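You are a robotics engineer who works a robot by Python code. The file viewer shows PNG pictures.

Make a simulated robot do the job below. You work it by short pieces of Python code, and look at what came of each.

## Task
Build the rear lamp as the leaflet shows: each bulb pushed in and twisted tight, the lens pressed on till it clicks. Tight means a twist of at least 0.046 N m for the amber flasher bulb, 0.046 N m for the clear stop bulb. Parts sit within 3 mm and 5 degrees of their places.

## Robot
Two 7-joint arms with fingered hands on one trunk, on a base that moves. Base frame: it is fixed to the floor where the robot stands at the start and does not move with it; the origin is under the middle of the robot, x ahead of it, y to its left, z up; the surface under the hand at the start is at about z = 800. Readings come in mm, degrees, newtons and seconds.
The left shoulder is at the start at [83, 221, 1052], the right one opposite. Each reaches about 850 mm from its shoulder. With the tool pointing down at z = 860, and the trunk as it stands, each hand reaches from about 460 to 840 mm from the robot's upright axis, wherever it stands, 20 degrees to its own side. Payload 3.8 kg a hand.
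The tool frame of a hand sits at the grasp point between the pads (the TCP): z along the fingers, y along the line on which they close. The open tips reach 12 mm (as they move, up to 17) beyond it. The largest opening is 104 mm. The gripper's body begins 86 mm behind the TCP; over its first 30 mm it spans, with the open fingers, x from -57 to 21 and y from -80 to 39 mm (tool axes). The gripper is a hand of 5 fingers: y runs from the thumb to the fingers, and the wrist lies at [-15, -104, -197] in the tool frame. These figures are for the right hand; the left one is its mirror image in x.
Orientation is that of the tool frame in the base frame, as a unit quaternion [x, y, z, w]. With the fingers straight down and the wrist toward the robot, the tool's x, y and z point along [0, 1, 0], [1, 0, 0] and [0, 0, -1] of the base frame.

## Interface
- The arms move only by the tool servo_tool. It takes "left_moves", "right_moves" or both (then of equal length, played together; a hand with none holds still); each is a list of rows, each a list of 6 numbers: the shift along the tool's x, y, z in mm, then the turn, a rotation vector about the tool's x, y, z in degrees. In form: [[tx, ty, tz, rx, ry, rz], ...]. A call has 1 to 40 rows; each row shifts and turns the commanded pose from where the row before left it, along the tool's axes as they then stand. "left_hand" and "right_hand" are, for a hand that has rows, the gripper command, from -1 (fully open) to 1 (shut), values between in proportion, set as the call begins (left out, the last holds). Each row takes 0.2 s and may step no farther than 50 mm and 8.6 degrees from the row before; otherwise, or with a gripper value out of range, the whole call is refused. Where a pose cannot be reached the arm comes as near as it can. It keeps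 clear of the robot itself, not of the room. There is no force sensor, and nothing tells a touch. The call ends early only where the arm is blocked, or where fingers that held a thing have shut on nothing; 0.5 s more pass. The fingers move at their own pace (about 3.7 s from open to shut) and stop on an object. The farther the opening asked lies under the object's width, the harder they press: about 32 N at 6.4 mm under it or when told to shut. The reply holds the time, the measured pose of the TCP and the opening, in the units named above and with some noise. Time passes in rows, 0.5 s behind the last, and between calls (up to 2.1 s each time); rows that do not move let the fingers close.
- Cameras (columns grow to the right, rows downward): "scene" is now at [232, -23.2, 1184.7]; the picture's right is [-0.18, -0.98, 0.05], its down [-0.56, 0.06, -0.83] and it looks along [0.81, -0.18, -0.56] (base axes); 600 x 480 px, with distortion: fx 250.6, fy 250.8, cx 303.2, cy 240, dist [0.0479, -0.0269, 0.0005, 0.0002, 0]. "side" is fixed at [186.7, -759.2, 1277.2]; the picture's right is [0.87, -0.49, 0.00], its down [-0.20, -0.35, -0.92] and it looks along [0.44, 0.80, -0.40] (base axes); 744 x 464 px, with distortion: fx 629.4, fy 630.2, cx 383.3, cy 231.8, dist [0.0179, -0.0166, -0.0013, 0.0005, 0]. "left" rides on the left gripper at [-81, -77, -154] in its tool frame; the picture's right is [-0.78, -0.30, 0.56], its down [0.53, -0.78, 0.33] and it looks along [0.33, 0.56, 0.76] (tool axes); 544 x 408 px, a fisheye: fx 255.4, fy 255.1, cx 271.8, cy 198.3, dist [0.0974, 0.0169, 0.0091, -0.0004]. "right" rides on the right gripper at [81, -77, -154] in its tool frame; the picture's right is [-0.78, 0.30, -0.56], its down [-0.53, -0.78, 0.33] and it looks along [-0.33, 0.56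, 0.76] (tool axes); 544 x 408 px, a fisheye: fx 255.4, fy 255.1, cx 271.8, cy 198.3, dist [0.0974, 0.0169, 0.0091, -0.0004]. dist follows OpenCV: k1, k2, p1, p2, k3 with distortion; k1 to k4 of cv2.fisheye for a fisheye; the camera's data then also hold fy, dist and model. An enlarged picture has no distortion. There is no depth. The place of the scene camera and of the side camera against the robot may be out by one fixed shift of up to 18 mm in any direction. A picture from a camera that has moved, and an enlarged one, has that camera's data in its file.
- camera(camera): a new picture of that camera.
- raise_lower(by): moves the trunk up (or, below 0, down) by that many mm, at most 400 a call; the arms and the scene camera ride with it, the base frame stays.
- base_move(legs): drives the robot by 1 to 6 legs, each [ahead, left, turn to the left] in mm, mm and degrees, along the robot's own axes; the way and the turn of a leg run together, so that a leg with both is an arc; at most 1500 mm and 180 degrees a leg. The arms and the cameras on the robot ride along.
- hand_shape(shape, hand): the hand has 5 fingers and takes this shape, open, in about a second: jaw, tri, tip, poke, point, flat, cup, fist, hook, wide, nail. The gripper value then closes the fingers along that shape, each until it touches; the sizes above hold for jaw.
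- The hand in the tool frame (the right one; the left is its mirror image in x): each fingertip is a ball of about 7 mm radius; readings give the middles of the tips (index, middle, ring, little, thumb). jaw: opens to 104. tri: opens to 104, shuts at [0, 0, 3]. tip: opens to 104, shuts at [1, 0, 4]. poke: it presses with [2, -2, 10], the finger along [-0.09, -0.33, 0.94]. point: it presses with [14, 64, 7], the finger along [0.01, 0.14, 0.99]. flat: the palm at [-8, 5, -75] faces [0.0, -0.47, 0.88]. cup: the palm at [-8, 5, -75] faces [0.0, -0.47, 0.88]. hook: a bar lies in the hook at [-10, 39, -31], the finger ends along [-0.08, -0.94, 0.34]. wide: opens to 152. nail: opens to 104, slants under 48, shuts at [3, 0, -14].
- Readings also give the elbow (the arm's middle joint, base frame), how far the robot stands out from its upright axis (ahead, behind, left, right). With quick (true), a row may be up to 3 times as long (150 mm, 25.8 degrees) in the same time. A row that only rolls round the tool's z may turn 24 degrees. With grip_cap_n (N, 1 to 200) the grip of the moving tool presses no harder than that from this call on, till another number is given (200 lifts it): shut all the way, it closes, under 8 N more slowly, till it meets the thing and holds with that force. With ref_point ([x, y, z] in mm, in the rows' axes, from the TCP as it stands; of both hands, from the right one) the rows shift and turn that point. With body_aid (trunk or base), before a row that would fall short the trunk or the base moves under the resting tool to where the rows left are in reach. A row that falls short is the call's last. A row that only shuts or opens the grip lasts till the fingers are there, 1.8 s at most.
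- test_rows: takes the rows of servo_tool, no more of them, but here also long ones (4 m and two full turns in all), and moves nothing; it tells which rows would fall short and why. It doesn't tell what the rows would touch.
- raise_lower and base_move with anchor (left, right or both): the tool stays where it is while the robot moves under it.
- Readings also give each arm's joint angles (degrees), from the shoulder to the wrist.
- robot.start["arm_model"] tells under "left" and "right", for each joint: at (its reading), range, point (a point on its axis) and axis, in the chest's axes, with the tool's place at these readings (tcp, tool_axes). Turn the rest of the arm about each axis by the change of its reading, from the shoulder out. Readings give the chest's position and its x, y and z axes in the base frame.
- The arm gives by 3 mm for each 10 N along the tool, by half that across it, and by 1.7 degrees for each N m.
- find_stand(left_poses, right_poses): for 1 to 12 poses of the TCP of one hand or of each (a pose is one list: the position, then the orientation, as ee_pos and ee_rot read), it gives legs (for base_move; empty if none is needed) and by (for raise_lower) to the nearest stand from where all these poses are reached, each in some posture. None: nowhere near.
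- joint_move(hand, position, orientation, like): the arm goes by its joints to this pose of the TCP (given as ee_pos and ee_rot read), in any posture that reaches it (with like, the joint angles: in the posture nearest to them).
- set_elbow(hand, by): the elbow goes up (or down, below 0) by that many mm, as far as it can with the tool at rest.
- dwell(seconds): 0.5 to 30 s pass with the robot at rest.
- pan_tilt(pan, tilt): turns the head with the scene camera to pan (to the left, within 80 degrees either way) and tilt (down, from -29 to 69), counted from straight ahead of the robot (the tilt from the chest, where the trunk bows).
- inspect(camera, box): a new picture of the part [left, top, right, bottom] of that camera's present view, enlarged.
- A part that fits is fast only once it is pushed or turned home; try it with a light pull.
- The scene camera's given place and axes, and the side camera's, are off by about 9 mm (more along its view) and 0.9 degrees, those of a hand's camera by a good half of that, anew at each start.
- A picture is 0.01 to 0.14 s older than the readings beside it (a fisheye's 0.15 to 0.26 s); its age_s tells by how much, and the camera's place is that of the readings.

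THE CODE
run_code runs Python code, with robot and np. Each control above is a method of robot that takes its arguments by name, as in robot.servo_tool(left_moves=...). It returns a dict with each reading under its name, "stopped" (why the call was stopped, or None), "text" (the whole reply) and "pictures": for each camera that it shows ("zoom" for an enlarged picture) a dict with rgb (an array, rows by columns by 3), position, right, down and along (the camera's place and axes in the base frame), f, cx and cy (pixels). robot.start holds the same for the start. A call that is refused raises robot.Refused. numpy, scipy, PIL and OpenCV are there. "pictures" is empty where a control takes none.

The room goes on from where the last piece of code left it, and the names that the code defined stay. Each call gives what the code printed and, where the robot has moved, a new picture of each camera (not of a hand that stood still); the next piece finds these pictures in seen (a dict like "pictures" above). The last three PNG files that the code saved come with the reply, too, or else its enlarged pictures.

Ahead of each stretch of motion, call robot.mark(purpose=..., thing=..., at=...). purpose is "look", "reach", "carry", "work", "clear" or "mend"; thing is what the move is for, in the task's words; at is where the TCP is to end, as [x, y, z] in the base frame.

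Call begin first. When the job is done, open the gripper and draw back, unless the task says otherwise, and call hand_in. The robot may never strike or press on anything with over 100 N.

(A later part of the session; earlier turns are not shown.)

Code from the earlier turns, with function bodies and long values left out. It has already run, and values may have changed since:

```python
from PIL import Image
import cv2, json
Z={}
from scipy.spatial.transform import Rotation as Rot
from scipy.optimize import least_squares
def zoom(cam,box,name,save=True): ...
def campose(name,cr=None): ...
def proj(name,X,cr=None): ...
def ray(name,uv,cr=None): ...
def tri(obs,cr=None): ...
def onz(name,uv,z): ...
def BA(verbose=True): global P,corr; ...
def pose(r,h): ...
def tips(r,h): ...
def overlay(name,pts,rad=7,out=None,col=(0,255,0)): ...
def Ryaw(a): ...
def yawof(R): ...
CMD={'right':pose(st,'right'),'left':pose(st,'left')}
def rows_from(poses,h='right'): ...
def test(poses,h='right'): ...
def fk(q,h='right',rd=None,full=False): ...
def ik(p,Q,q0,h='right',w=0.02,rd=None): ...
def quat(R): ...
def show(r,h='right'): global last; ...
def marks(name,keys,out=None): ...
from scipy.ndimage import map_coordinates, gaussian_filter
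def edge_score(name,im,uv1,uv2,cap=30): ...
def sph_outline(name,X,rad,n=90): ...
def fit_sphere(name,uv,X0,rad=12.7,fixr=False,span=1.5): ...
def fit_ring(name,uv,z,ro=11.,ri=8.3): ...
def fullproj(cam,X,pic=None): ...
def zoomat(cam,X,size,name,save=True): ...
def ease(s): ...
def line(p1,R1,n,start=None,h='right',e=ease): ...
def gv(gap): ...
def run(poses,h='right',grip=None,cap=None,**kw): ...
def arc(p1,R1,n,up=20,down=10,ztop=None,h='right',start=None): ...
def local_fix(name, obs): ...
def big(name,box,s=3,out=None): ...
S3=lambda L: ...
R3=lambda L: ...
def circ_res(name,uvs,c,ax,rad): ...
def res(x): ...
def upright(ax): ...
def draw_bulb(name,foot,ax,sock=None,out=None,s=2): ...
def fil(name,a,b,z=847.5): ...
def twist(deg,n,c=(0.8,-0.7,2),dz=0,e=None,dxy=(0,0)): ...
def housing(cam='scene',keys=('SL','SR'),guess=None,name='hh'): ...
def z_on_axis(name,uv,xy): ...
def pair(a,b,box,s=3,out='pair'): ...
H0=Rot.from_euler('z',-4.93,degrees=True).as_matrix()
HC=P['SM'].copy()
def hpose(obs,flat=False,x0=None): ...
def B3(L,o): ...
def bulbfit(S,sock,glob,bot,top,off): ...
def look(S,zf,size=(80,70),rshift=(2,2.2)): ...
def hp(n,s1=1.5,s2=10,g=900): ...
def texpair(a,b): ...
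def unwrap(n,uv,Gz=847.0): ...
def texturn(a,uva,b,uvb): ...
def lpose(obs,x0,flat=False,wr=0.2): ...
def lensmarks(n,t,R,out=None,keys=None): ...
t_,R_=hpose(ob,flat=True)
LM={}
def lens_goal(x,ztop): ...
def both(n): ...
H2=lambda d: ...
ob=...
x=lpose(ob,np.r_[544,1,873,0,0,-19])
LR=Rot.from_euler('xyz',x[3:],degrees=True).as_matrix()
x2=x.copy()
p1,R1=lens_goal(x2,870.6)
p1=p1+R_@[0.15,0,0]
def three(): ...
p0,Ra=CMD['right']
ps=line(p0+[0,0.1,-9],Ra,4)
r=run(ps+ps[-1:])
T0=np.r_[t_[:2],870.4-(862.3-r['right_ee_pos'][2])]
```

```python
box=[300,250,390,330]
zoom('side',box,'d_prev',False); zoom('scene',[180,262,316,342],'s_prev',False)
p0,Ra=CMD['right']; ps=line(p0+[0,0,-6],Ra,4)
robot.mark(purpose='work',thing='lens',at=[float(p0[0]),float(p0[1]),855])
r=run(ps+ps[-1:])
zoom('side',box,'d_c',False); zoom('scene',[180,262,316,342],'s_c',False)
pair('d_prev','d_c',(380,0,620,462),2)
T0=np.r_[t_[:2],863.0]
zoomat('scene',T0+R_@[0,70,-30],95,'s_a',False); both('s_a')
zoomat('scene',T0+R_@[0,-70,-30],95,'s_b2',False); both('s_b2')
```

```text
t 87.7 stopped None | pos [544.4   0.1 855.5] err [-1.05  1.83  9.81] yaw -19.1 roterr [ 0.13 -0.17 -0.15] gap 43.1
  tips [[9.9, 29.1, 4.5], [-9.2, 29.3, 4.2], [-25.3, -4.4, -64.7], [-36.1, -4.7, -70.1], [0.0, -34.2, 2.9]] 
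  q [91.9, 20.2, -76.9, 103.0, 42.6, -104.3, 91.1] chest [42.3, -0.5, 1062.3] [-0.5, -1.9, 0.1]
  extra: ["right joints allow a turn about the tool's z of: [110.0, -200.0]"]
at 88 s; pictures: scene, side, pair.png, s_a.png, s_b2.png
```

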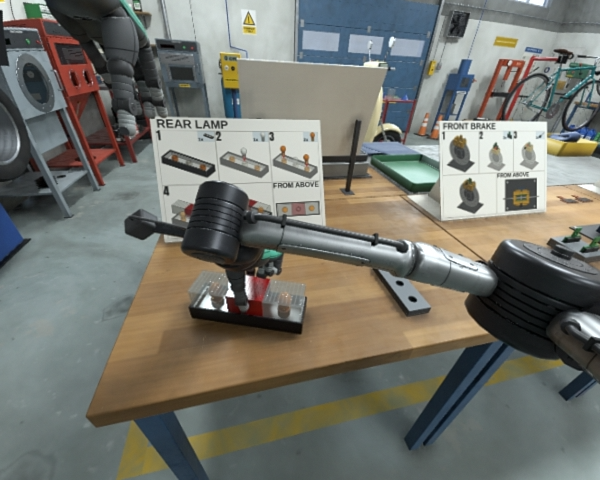

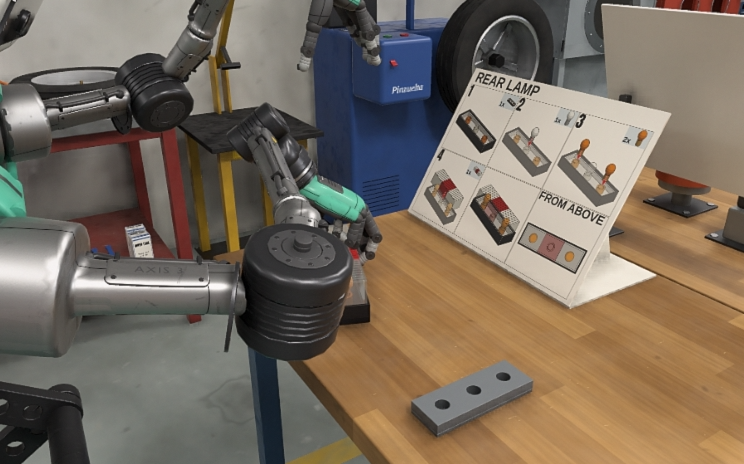

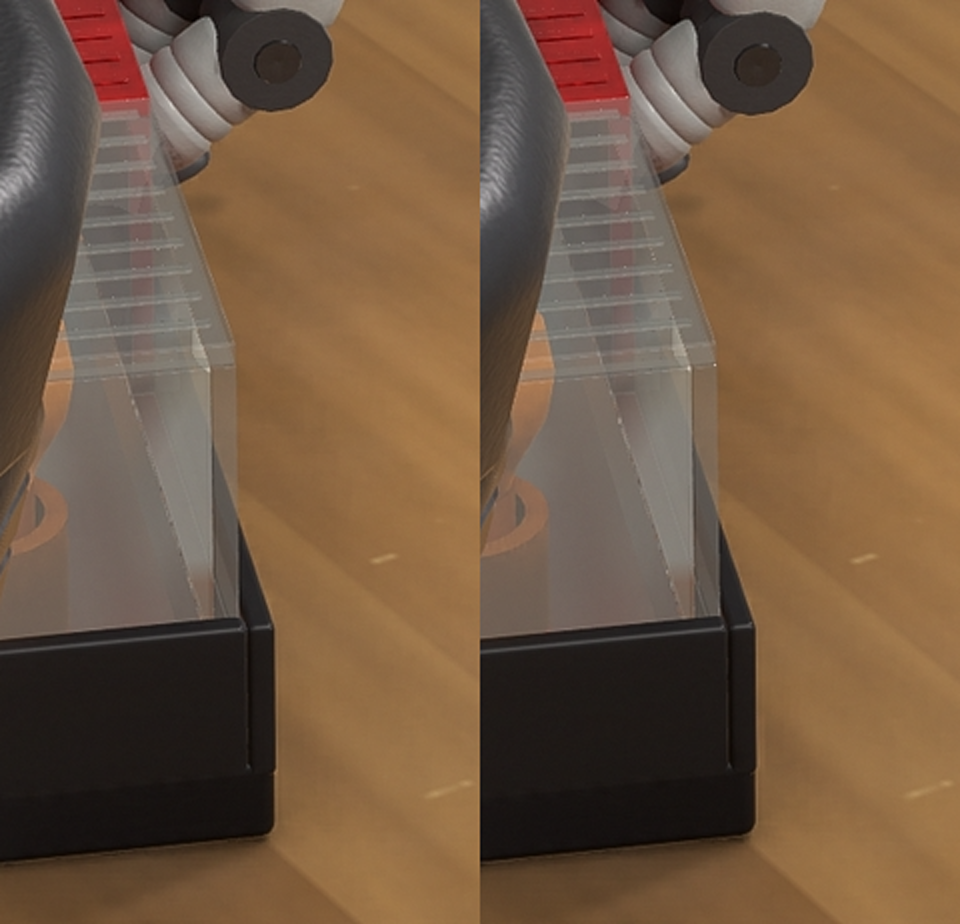

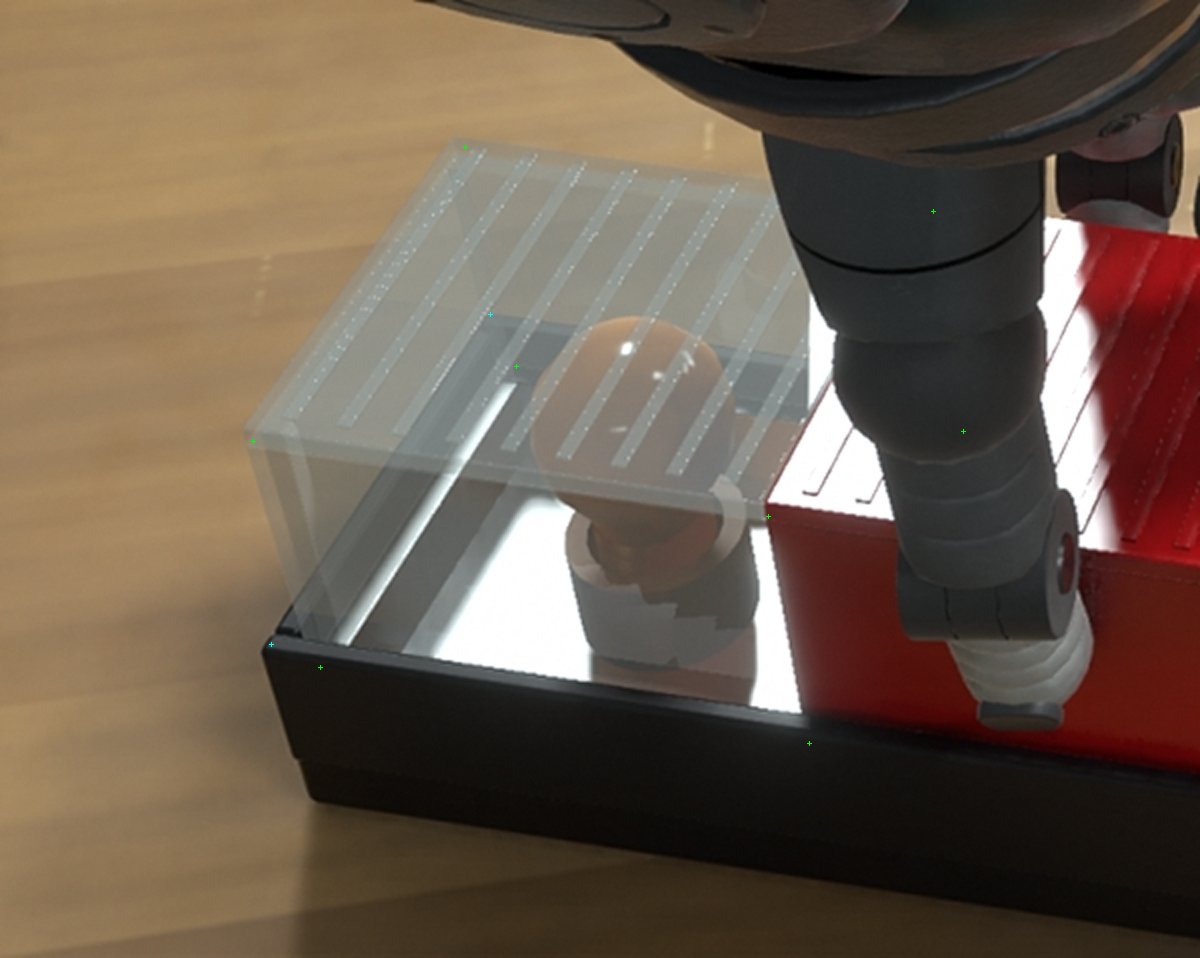

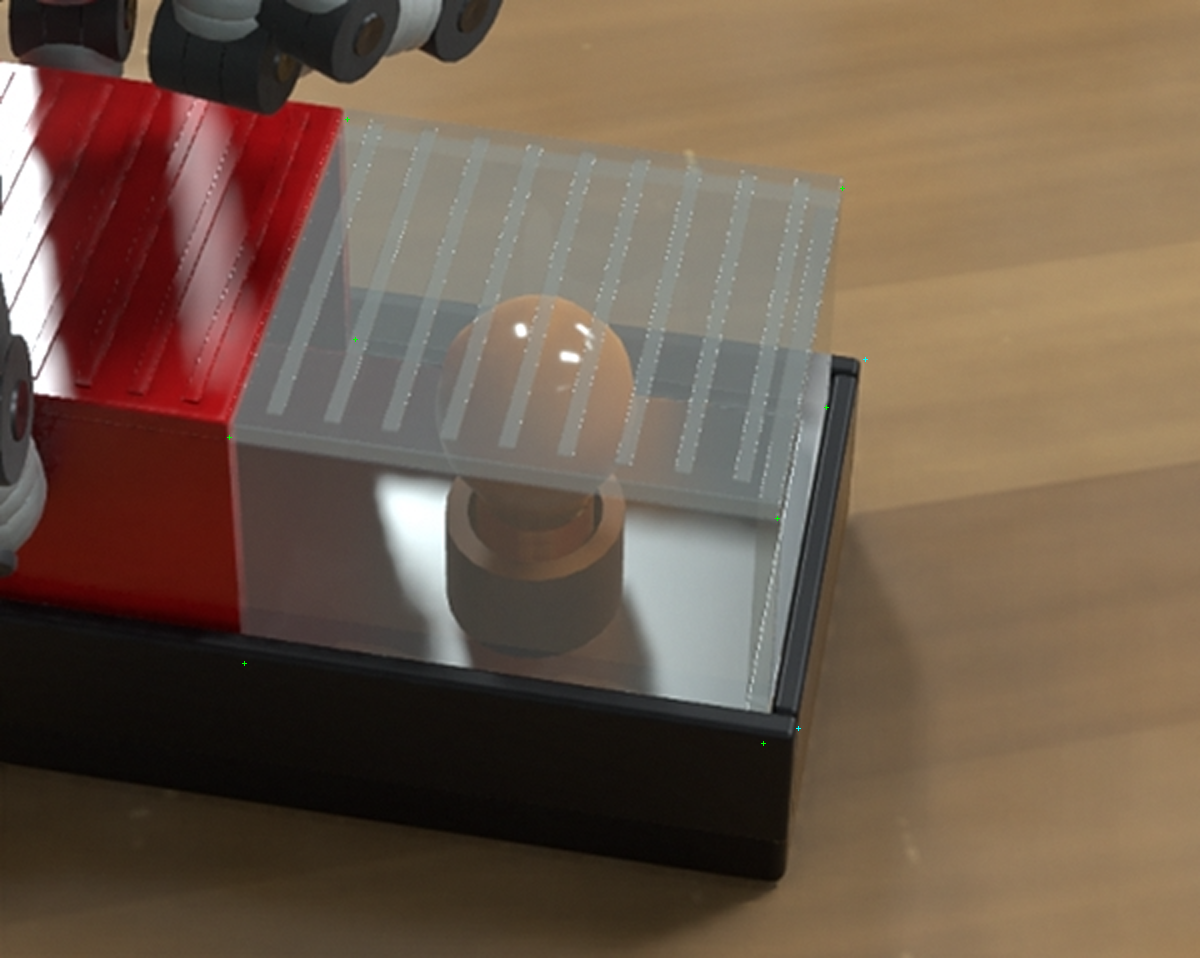

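```python
def ridge(n,a,b,m=14,w=4):
    g=Z[n]['rgb'].astype(float).mean(-1); f=gaussian_filter(g,0.7)-gaussian_filter(g,2.0); a,b=np.array(a,float),np.array(b,float); d=(b-a)/np.linalg.norm(b-a); nn=np.array([-d[1],d[0]])
    s=np.linspace(0,1,200)[:,None]; best=None
    for i in np.arange(-w,w+.1,.25):
        for j in np.arange(-w,w+.1,.25):
            q=(a+i*nn)*(1-s)+(b+j*nn)*s; v=map_coordinates(f,[q[:,1],q[:,0]],order=1).mean()
            if best is None or v>best[0]: best=(v,a+i*nn,b+j*nn)
    return best
E=[('d2_h','left',(168,75),(298,50)),('d_h','far',(400,154),(535,300)),('l_h','near',(80,313),(410,224)),('l_h','left',(41,250),(70,310)),('r2_h','near',(355,88),(155,336)),('r2_h','far',(410,275),(297,444)),('r_h','far',(370,275),(490,388)),('r_h','left',(35,162),(140,137)),('s_h','right',(531,180),(540,245))]
RL=[(n,k)+ridge(n,a,b) for n,k,a,b in E]
def res(x,pr=False):
    out=[]
    for n,k,v,a,b in RL:
        for uv in(a,b):
            q=H0.T@(onz(n,uv,x[2])-HC); out.append({'far':q[0]-x[0],'near':-q[0]-x[0],'left':q[1]-x[1],'right':-q[1]-x[1]}[k])
        if pr: print(n,k,round(v,1),np.round(out[-2:],2))
    return out
s=least_squares(res,[24,92,823],loss='soft_l1',f_scale=.3); print(s.x); res(s.x,True)
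print('lens top now',z_on_axis('d_c',(380+(714-480)/2,343/2),(np.r_[t_[:2],0]+R_@LM['Lfr'])[:2]+[0.2,0.3]),z_on_axis('d_c',(380+(630-480)/2,96/2),(np.r_[t_[:2],0]+R_@LM['Rfr'])[:2]+[0.2,0.3]))
zoom('scene',[218,185,278,233],'leaf5')
big('r2_h',(80,280,400,544),3)
```

```text
[ 24.37  93.65 822.9 ]
d2_h left 46.8 [ 0.21 -0.04]
d_h far 20.2 [-0.21 -0.17]
l_h near 14.5 [0.01 0.22]
l_h left 26.0 [ 0.22 -0.03]
r2_h near 7.5 [ 0.22 -0.09]
r2_h far 1.6 [ 3.67 -0.47]
r_h far 0.4 [11.96 -4.59]
r_h left 20.7 [-0.07  0.02]
s_h right 25.2 [ 0.05 -0.66]
lens top now [538.58 -98.38 864.91] [559.65 -37.01 865.21]
at 88 s; pictures: leaf5.png, r2_h_big.png
```

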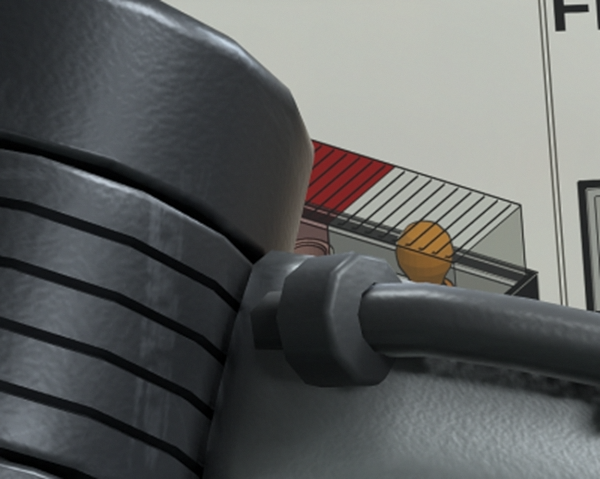

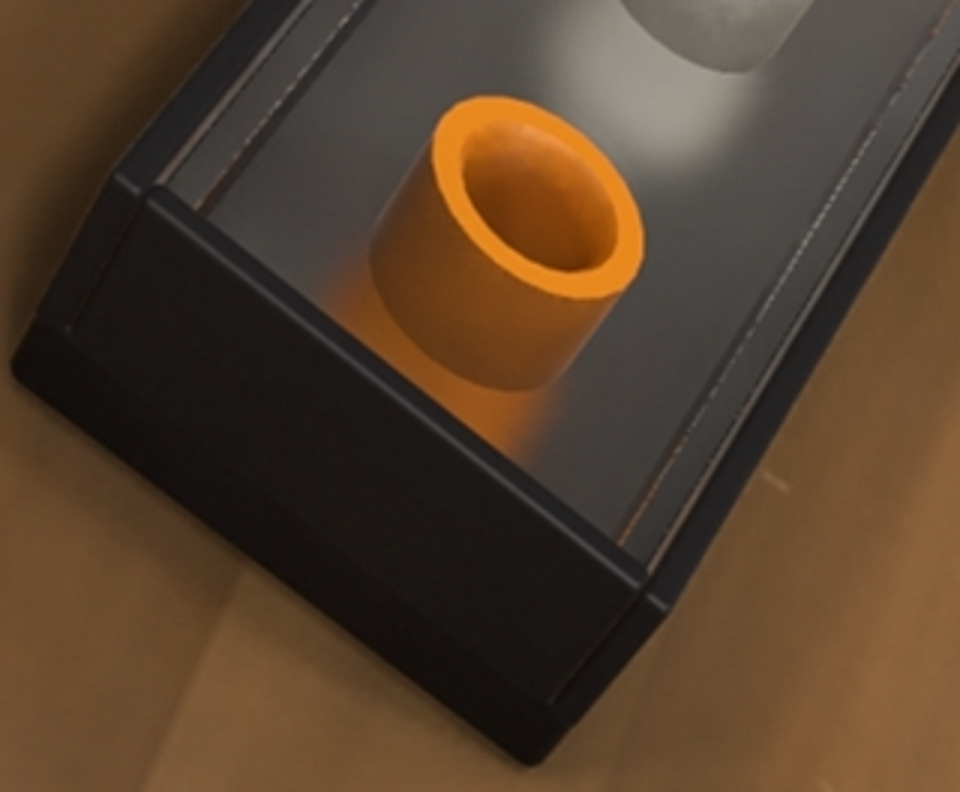

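```python
T0=np.r_[t_[:2]+[0.2,0.3],865.0]
def enh(n,out=None,s=1.5):
    a=Z[n]['rgb'].astype(float); h,w=a.shape[:2]; c=a[h//3:2*h//3,w//3:2*w//3]; lo,hi=np.percentile(c,1),np.percentile(c,99)
    im=cv2.resize(np.clip((a-lo)/(hi-lo)*200+25,0,255).astype(np.uint8),None,fx=s,fy=s,interpolation=cv2.INTER_CUBIC); return im
for cam,n,sy in(('right','r_j',1),('scene','s_j',-1),('side','d_j',-1)):
    X=np.r_[T0[:2],823.2]+R_@[24.6,31*sy,0]; zoomat(cam,X,30,n,False); im=enh(n)
    for dz in(0,5): cv2.circle(im,tuple(np.round(proj(n,X+[0,0,dz])*1.5).astype(int).tolist()),1,(0,255,0),-1)
    Image.fromarray(im).save(n+'.png')
```

```text
at 88 s; pictures: r_j.png, s_j.png, d_j.png
```

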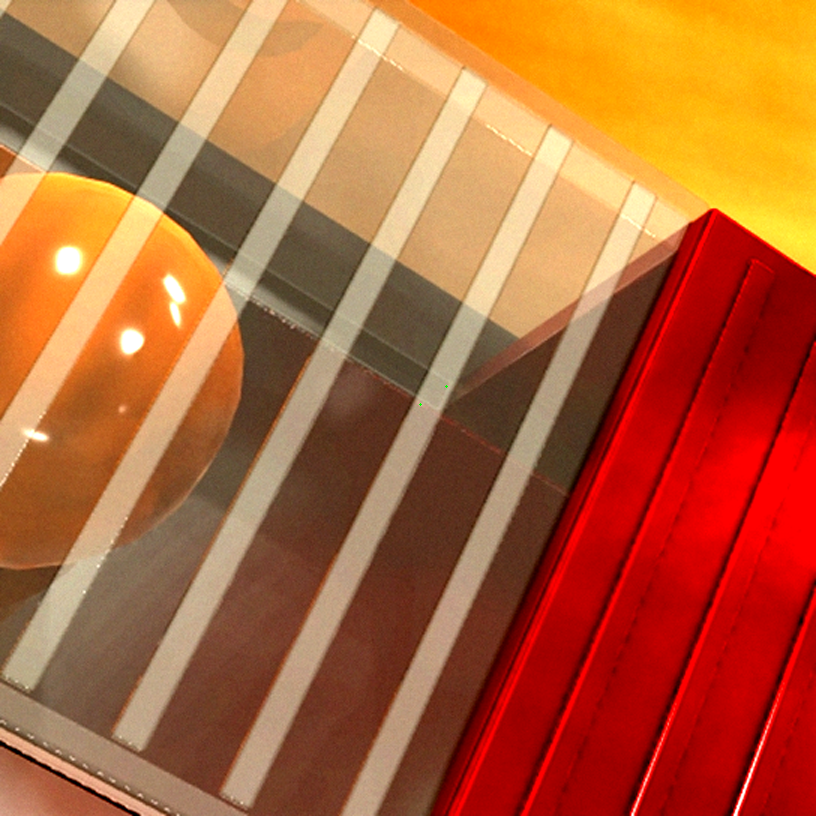

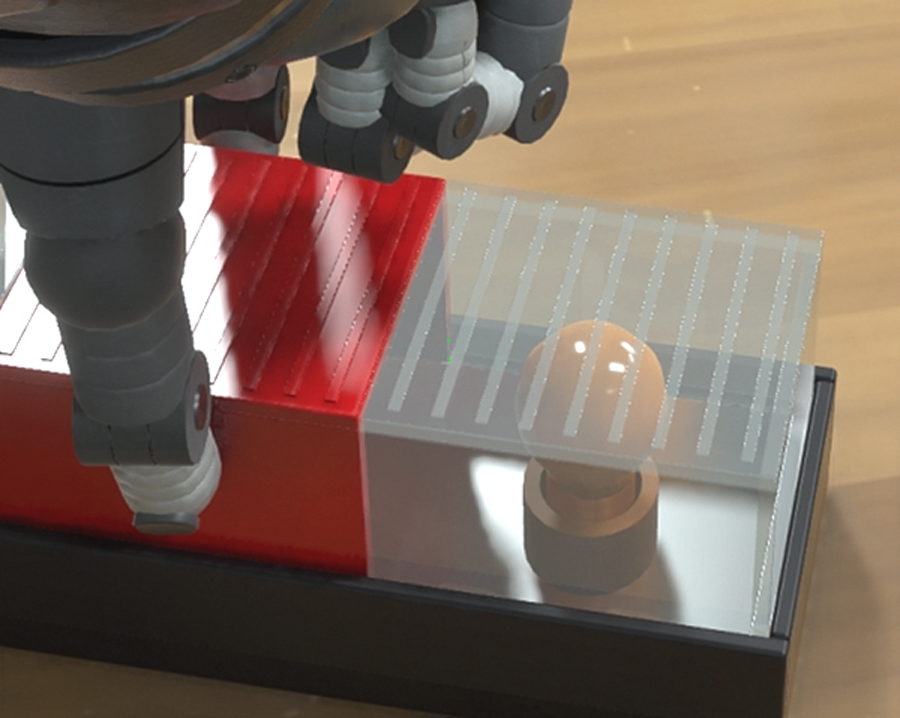

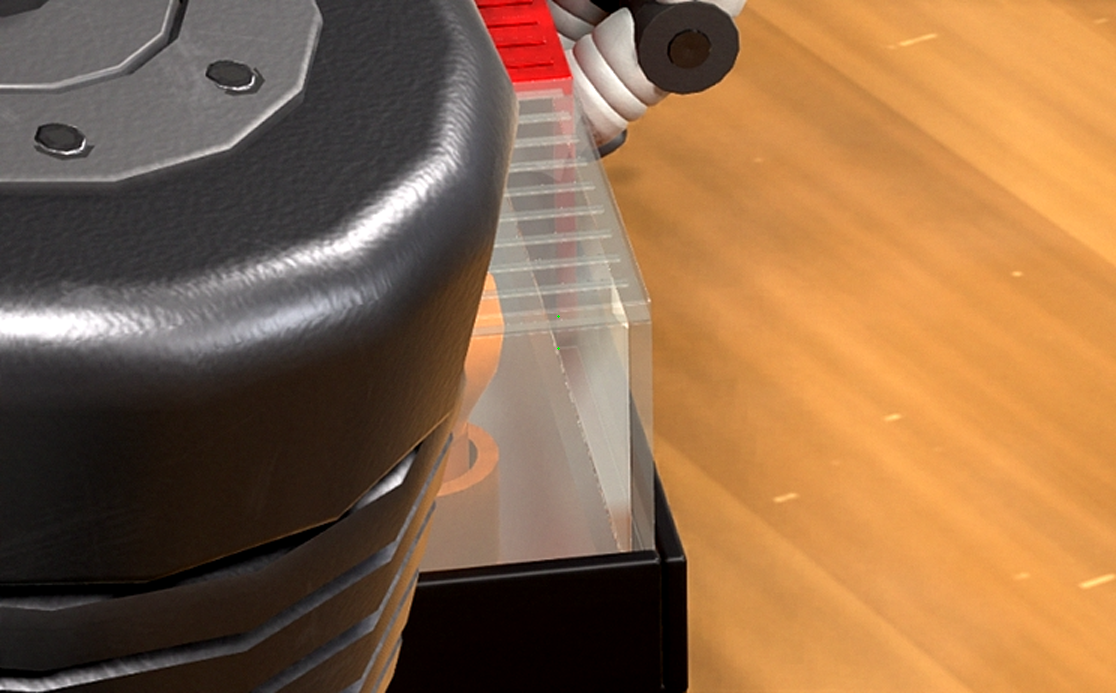

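```python
Z['d_prev']=Z['d_c']
p0,Ra=CMD['right']; ps=line(np.r_[p0[:2],861.5],Ra,5); r=run(ps+ps[-1:])
zoom('side',box,'d_c',False); pair('d_prev','d_c',(380,0,620,462),2)
zoomat('scene',np.r_[t_[:2],840],210,'s_w')
```

```text
t 89.2 stopped None | pos [546.1   0.1 862.5] err [0.65 1.83 1.  ] yaw -19.1 roterr [-0.23  0.14 -0.15] gap 42.8
  tips [[9.9, 29.1, 4.5], [-9.2, 29.3, 4.2], [-25.3, -4.4, -64.7], [-36.1, -4.7, -70.1], [0.0, -34.2, 2.9]] 
  q [92.5, 20.0, -76.1, 103.1, 43.3, -105.3, 90.5] chest [45.2, -1.4, 1061.2] [-0.5, -1.9, 0.1]
  extra: ["right joints allow a turn about the tool's z of: [110.0, -190.0]"]
at 89 s; pictures: scene, right, side, pair.png, s_w.png
```

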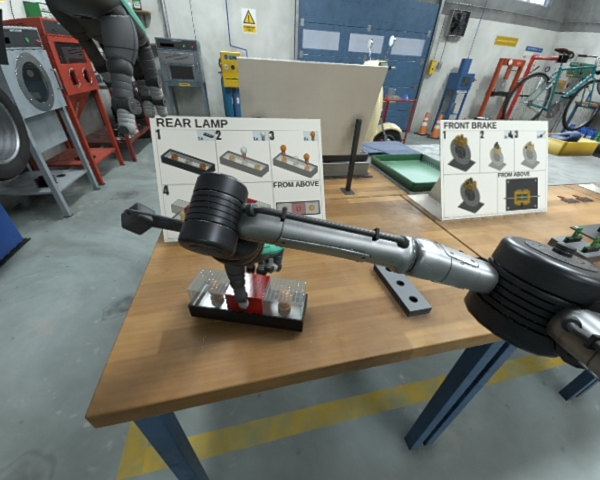

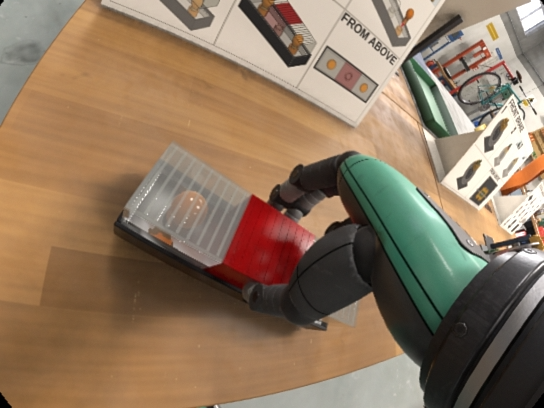

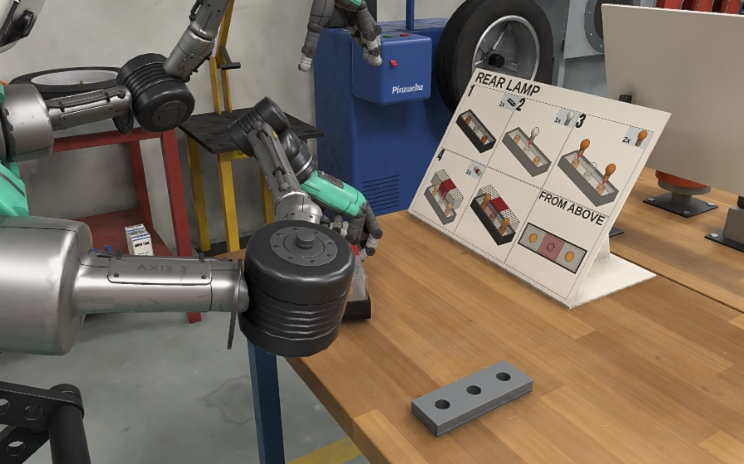

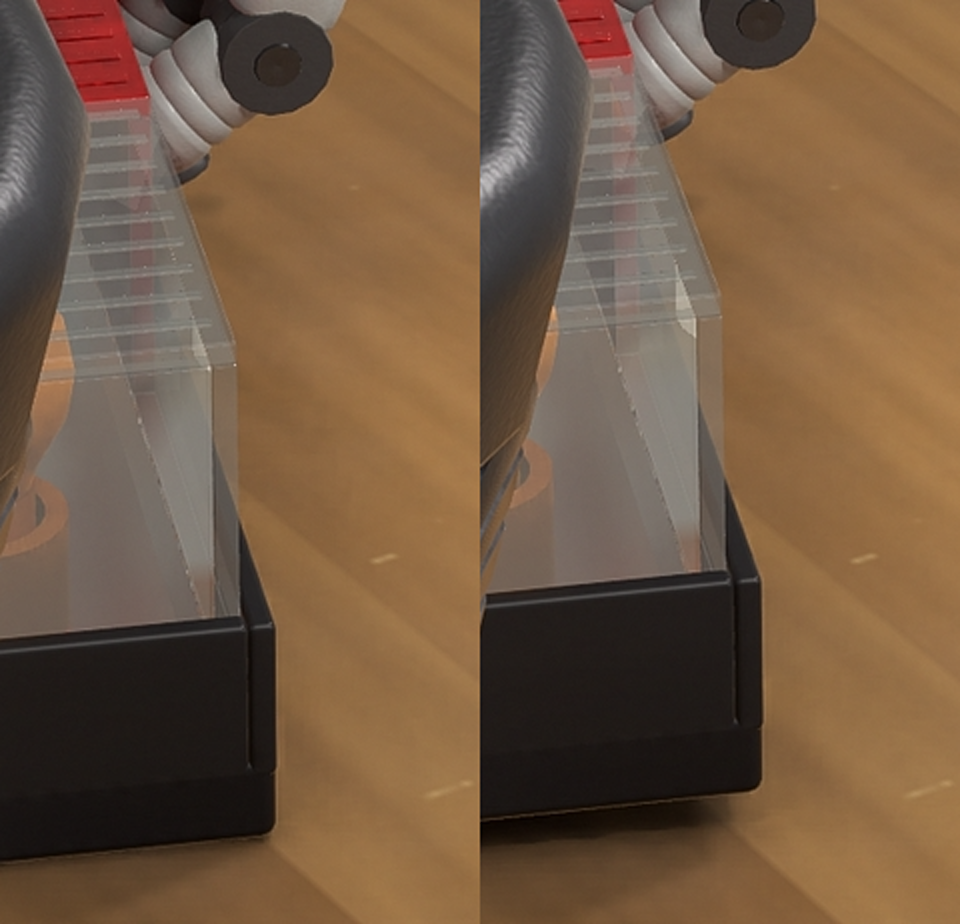

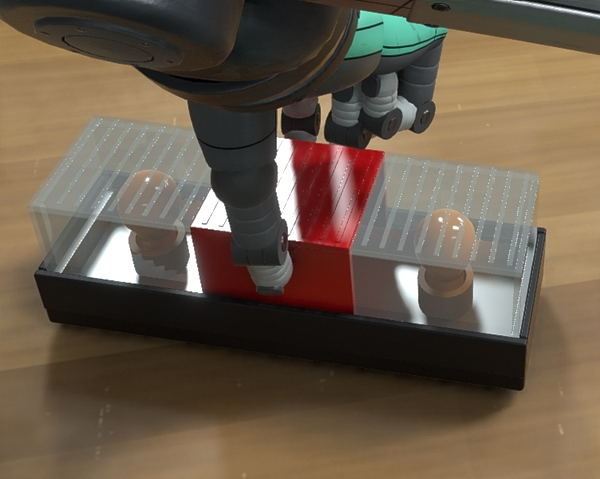

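```python
tn,Rn=hpose({'s_w':{'Hfr':(546,227),'Hnr':(528,342),'Hnl':(34,273)},'d_c':{'Hfr':(380+(761-480)/2,577/2)}},x0=np.r_[544,1,831,0,0,-19])
p0,Ra=CMD['right']; dy=-4.93-np.degrees(np.arctan2(Rn[1,0],Rn[0,0])); Q=Rot.from_euler('z',dy,degrees=True).as_matrix()
p1=np.r_[HC[:2],tn[2]]+Q@(p0-tn); print(dy,p1)
assert 11<dy<17 and np.linalg.norm(p1-p0)<16
n=8; ps=[]
for i in range(1,n+1):
    f=ease(min(1,i/6)); fz=ease(np.clip((i-4)/4,0,1))
    ps.append((p0+(p1-p0)*f+[0,0,-5.8*fz],Rot.from_euler('z',dy*f,degrees=True).as_matrix()@Ra))
robot.mark(purpose='carry',thing='rear lamp',at=ps[-1][0].tolist())
r=run(ps)
end=np.array([505,-190,960.])
robot.mark(purpose='clear',thing='lens',at=end.tolist())
r=run([CMD['right']],grip=gv(80))
assert r['right_finger_gap']>66
ps=arc(end,Ryaw(10),12,up=26,down=0,ztop=950); print(np.abs(np.array(rows_from(ps))).max(0)); t=test(ps); assert 'every row is in reach' in t['text']
r=run(ps)
c=np.r_[HC[:2],835]
zoomat('scene',c,200,'s_w'); zoomat('side',c,150,'d_w'); zoomat('left',c,240,'l_w')
```

```text
housing [543.58   0.99 832.48  -0.02  -0.56 -18.14] res [ 0.62  0.02 -0.33 -0.02 -0.22  0.07  0.08  0.01]
13.21274677655591 [553.74  -9.53 861.5 ]
t 91.1 stopped None | pos [553.8  -9.3 857.2] err [0.06 0.23 1.5 ] yaw -5.8 roterr [-0.03  0.25 -0.05] gap 42.8
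  tips [[9.9, 29.1, 4.5], [-9.2, 29.3, 4.2], [-25.3, -4.4, -64.7], [-36.1, -4.7, -70.1], [0.0, -34.2, 2.9]] 
  q [92.5, 26.0, -76.6, 106.1, 44.9, -94.9, 78.7] chest [45.2, -1.4, 1060.7] [-0.5, -1.9, 0.1]
  extra: ["right joints allow a turn about the tool's z of: [130.0, -170.0]"]
t 92.8 stopped None | pos [553.3  -8.9 857.3] err [-0.44  0.63  1.6 ] yaw -5.8 roterr [-0.03  0.25 -0.05] gap 81.1
  tips [[7.8, 47.1, 3.7], [-7.8, 47.0, 4.2], [-23.9, -7.4, -55.8], [-36.9, -8.4, -62.5], [0.1, -46.4, 3.0]] 
  q [92.5, 25.9, -76.6, 106.1, 44.9, -95.0, 78.7] chest [44.9, -1.4, 1060.7] [-0.5, -1.9, 0.1]
  extra: ["right joints allow a turn about the tool's z of: [130.0, -170.0]"]
[37.33 10.71 20.93  0.08  0.02  3.22]
every row is in reach
right fingertips at the last pose, as now bent (base frame): [[549.0, -173.0, 957.0], [552.0, -189.0, 957.0], [502.0, -215.0, 1017.0], [503.0, -227.0, 1024.0], [457.0, -197.0, 958.0]]
t 95.7 stopped None | pos [ 501.8 -189.   961.8] err [-3.2  1.   1.8] yaw 9.8 roterr [-0.24 -0.1  -0.18] gap 81.2
  tips [[7.8, 47.1, 3.7], [-7.8, 47.0, 4.2], [-23.9, -7.4, -55.8], [-36.2, -7.1, -62.9], [0.1, -46.4, 3.0]] 
  q [92.2, 64.3, -56.1, 125.8, 70.6, -86.9, 47.0] chest [44.8, -1.3, 1061.1] [-0.5, -1.9, 0.1]
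  extra: ["right joints allow a turn about the tool's z of: [150.0, -200.0]"]
at 96 s; pictures: scene, right, side, s_w.png, d_w.png, l_w.png
```

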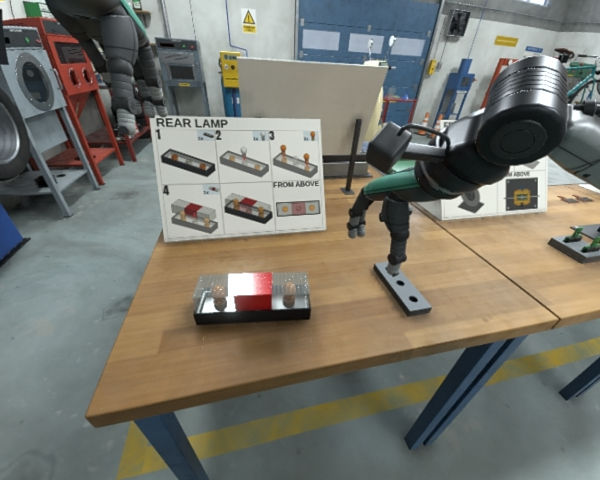

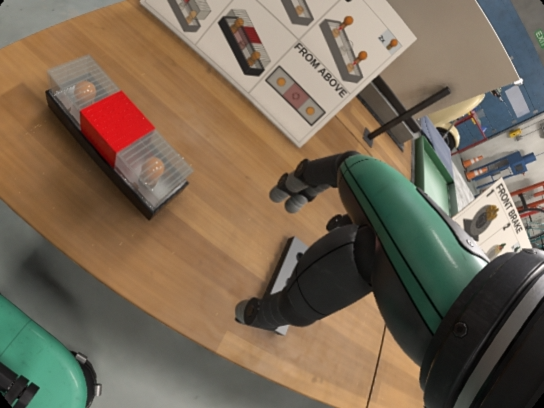

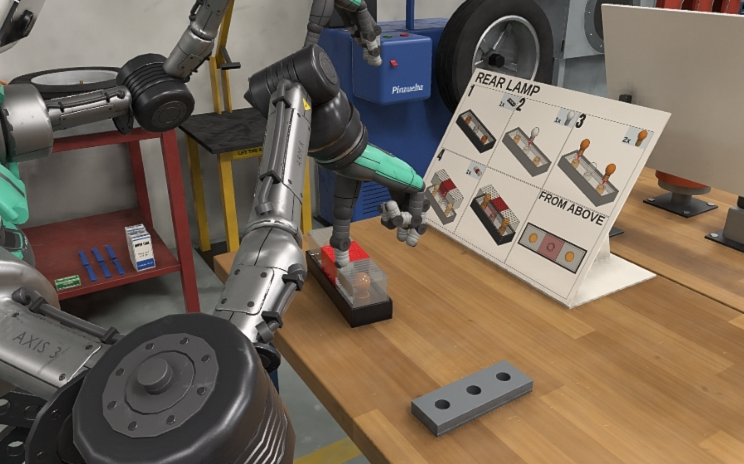

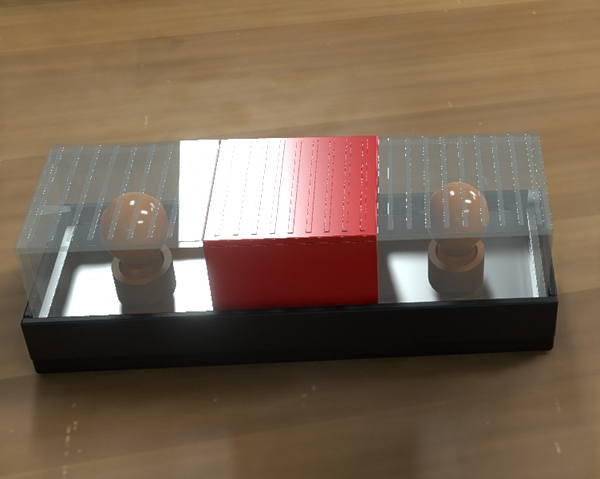

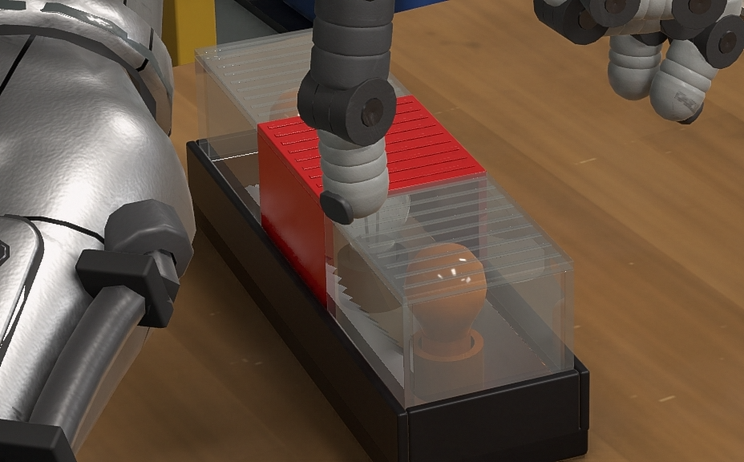

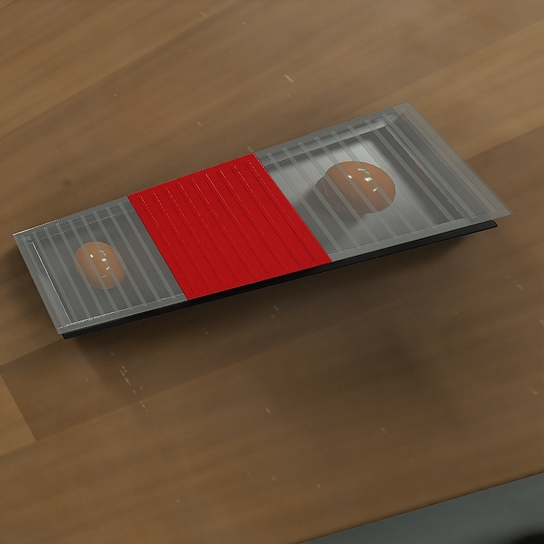

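```python
tf,Rf=hpose({'s_w':{'Hnl':(20,320),'Hnr':(559,296)},'d_w':{'Hnl':(187,142),'Hfr':(590,371),'Hnr':(399,415)},'l_w':{'Hnl':(65,338),'Hnr':(498,224)}},flat=True)
x=lpose({'s_w':{'Lfl':(50,145),'Lnl':(15,248),'Lfr':(539,134),'Lnr':(553,230),'Rfl':(220,139),'Rfr':(376,135),'Rnr':(377,235),'Rnl':(204,240)},'d_w':{'Lnl':(195,49),'Lfr':(574,263),'Rnl':(257,124),'Rfl':(413,96),'Rfr':(486,171)},'l_w':{'Lfl':(11,234),'Lfr':(409,101),'Lnr':(511,214),'Lnl':(58,334),'Rfl':(127,196),'Rfr':(253,152),'Rnr':(332,262),'Rnl':(188,300)}},np.r_[551,-7,865,0,0,-5])
LR=Rot.from_euler('xyz',x[3:],degrees=True).as_matrix(); print('lens vs housing',np.degrees(Rot.from_matrix(Rf.T@LR).as_rotvec()),Rf.T@(x[:3]-tf),'housing shift',tf-HC)
```

```text
housing [551.16  -7.43 826.24   0.     0.    -5.23] res [ 2.45  1.68 -0.63  2.45  0.49 -0.6  -0.02  0.41  1.69 -2.37  0.45  0.04 -0.4   1.98]
lens [551.51  -7.48 864.73   0.22   0.36  -5.22] res [ 2.58 -1.89  0.24 -1.22 -2.22 -2.32 -1.12 -0.68  1.14  0.13  1.59  0.44 -1.    0.04 -1.38  0.69 -0.6   0.14  0.76 -0.47  0.03  0.19  0.37 -0.38  1.57  1.35
  2.55  0.3  -1.65  1.21 -0.1   1.7   1.61  0.14  0.45  0.09  0.27  1.89 -0.11  0.68  0.05  0.43]
lens vs housing [0.22 0.36 0.01] [ 0.35 -0.02 38.52] housing shift [-0.13 -0.13  0.  ]
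at 96 s; pictures: none, as the robot has not moved
```

Request:
hand_in()

```text
Handed in.
```

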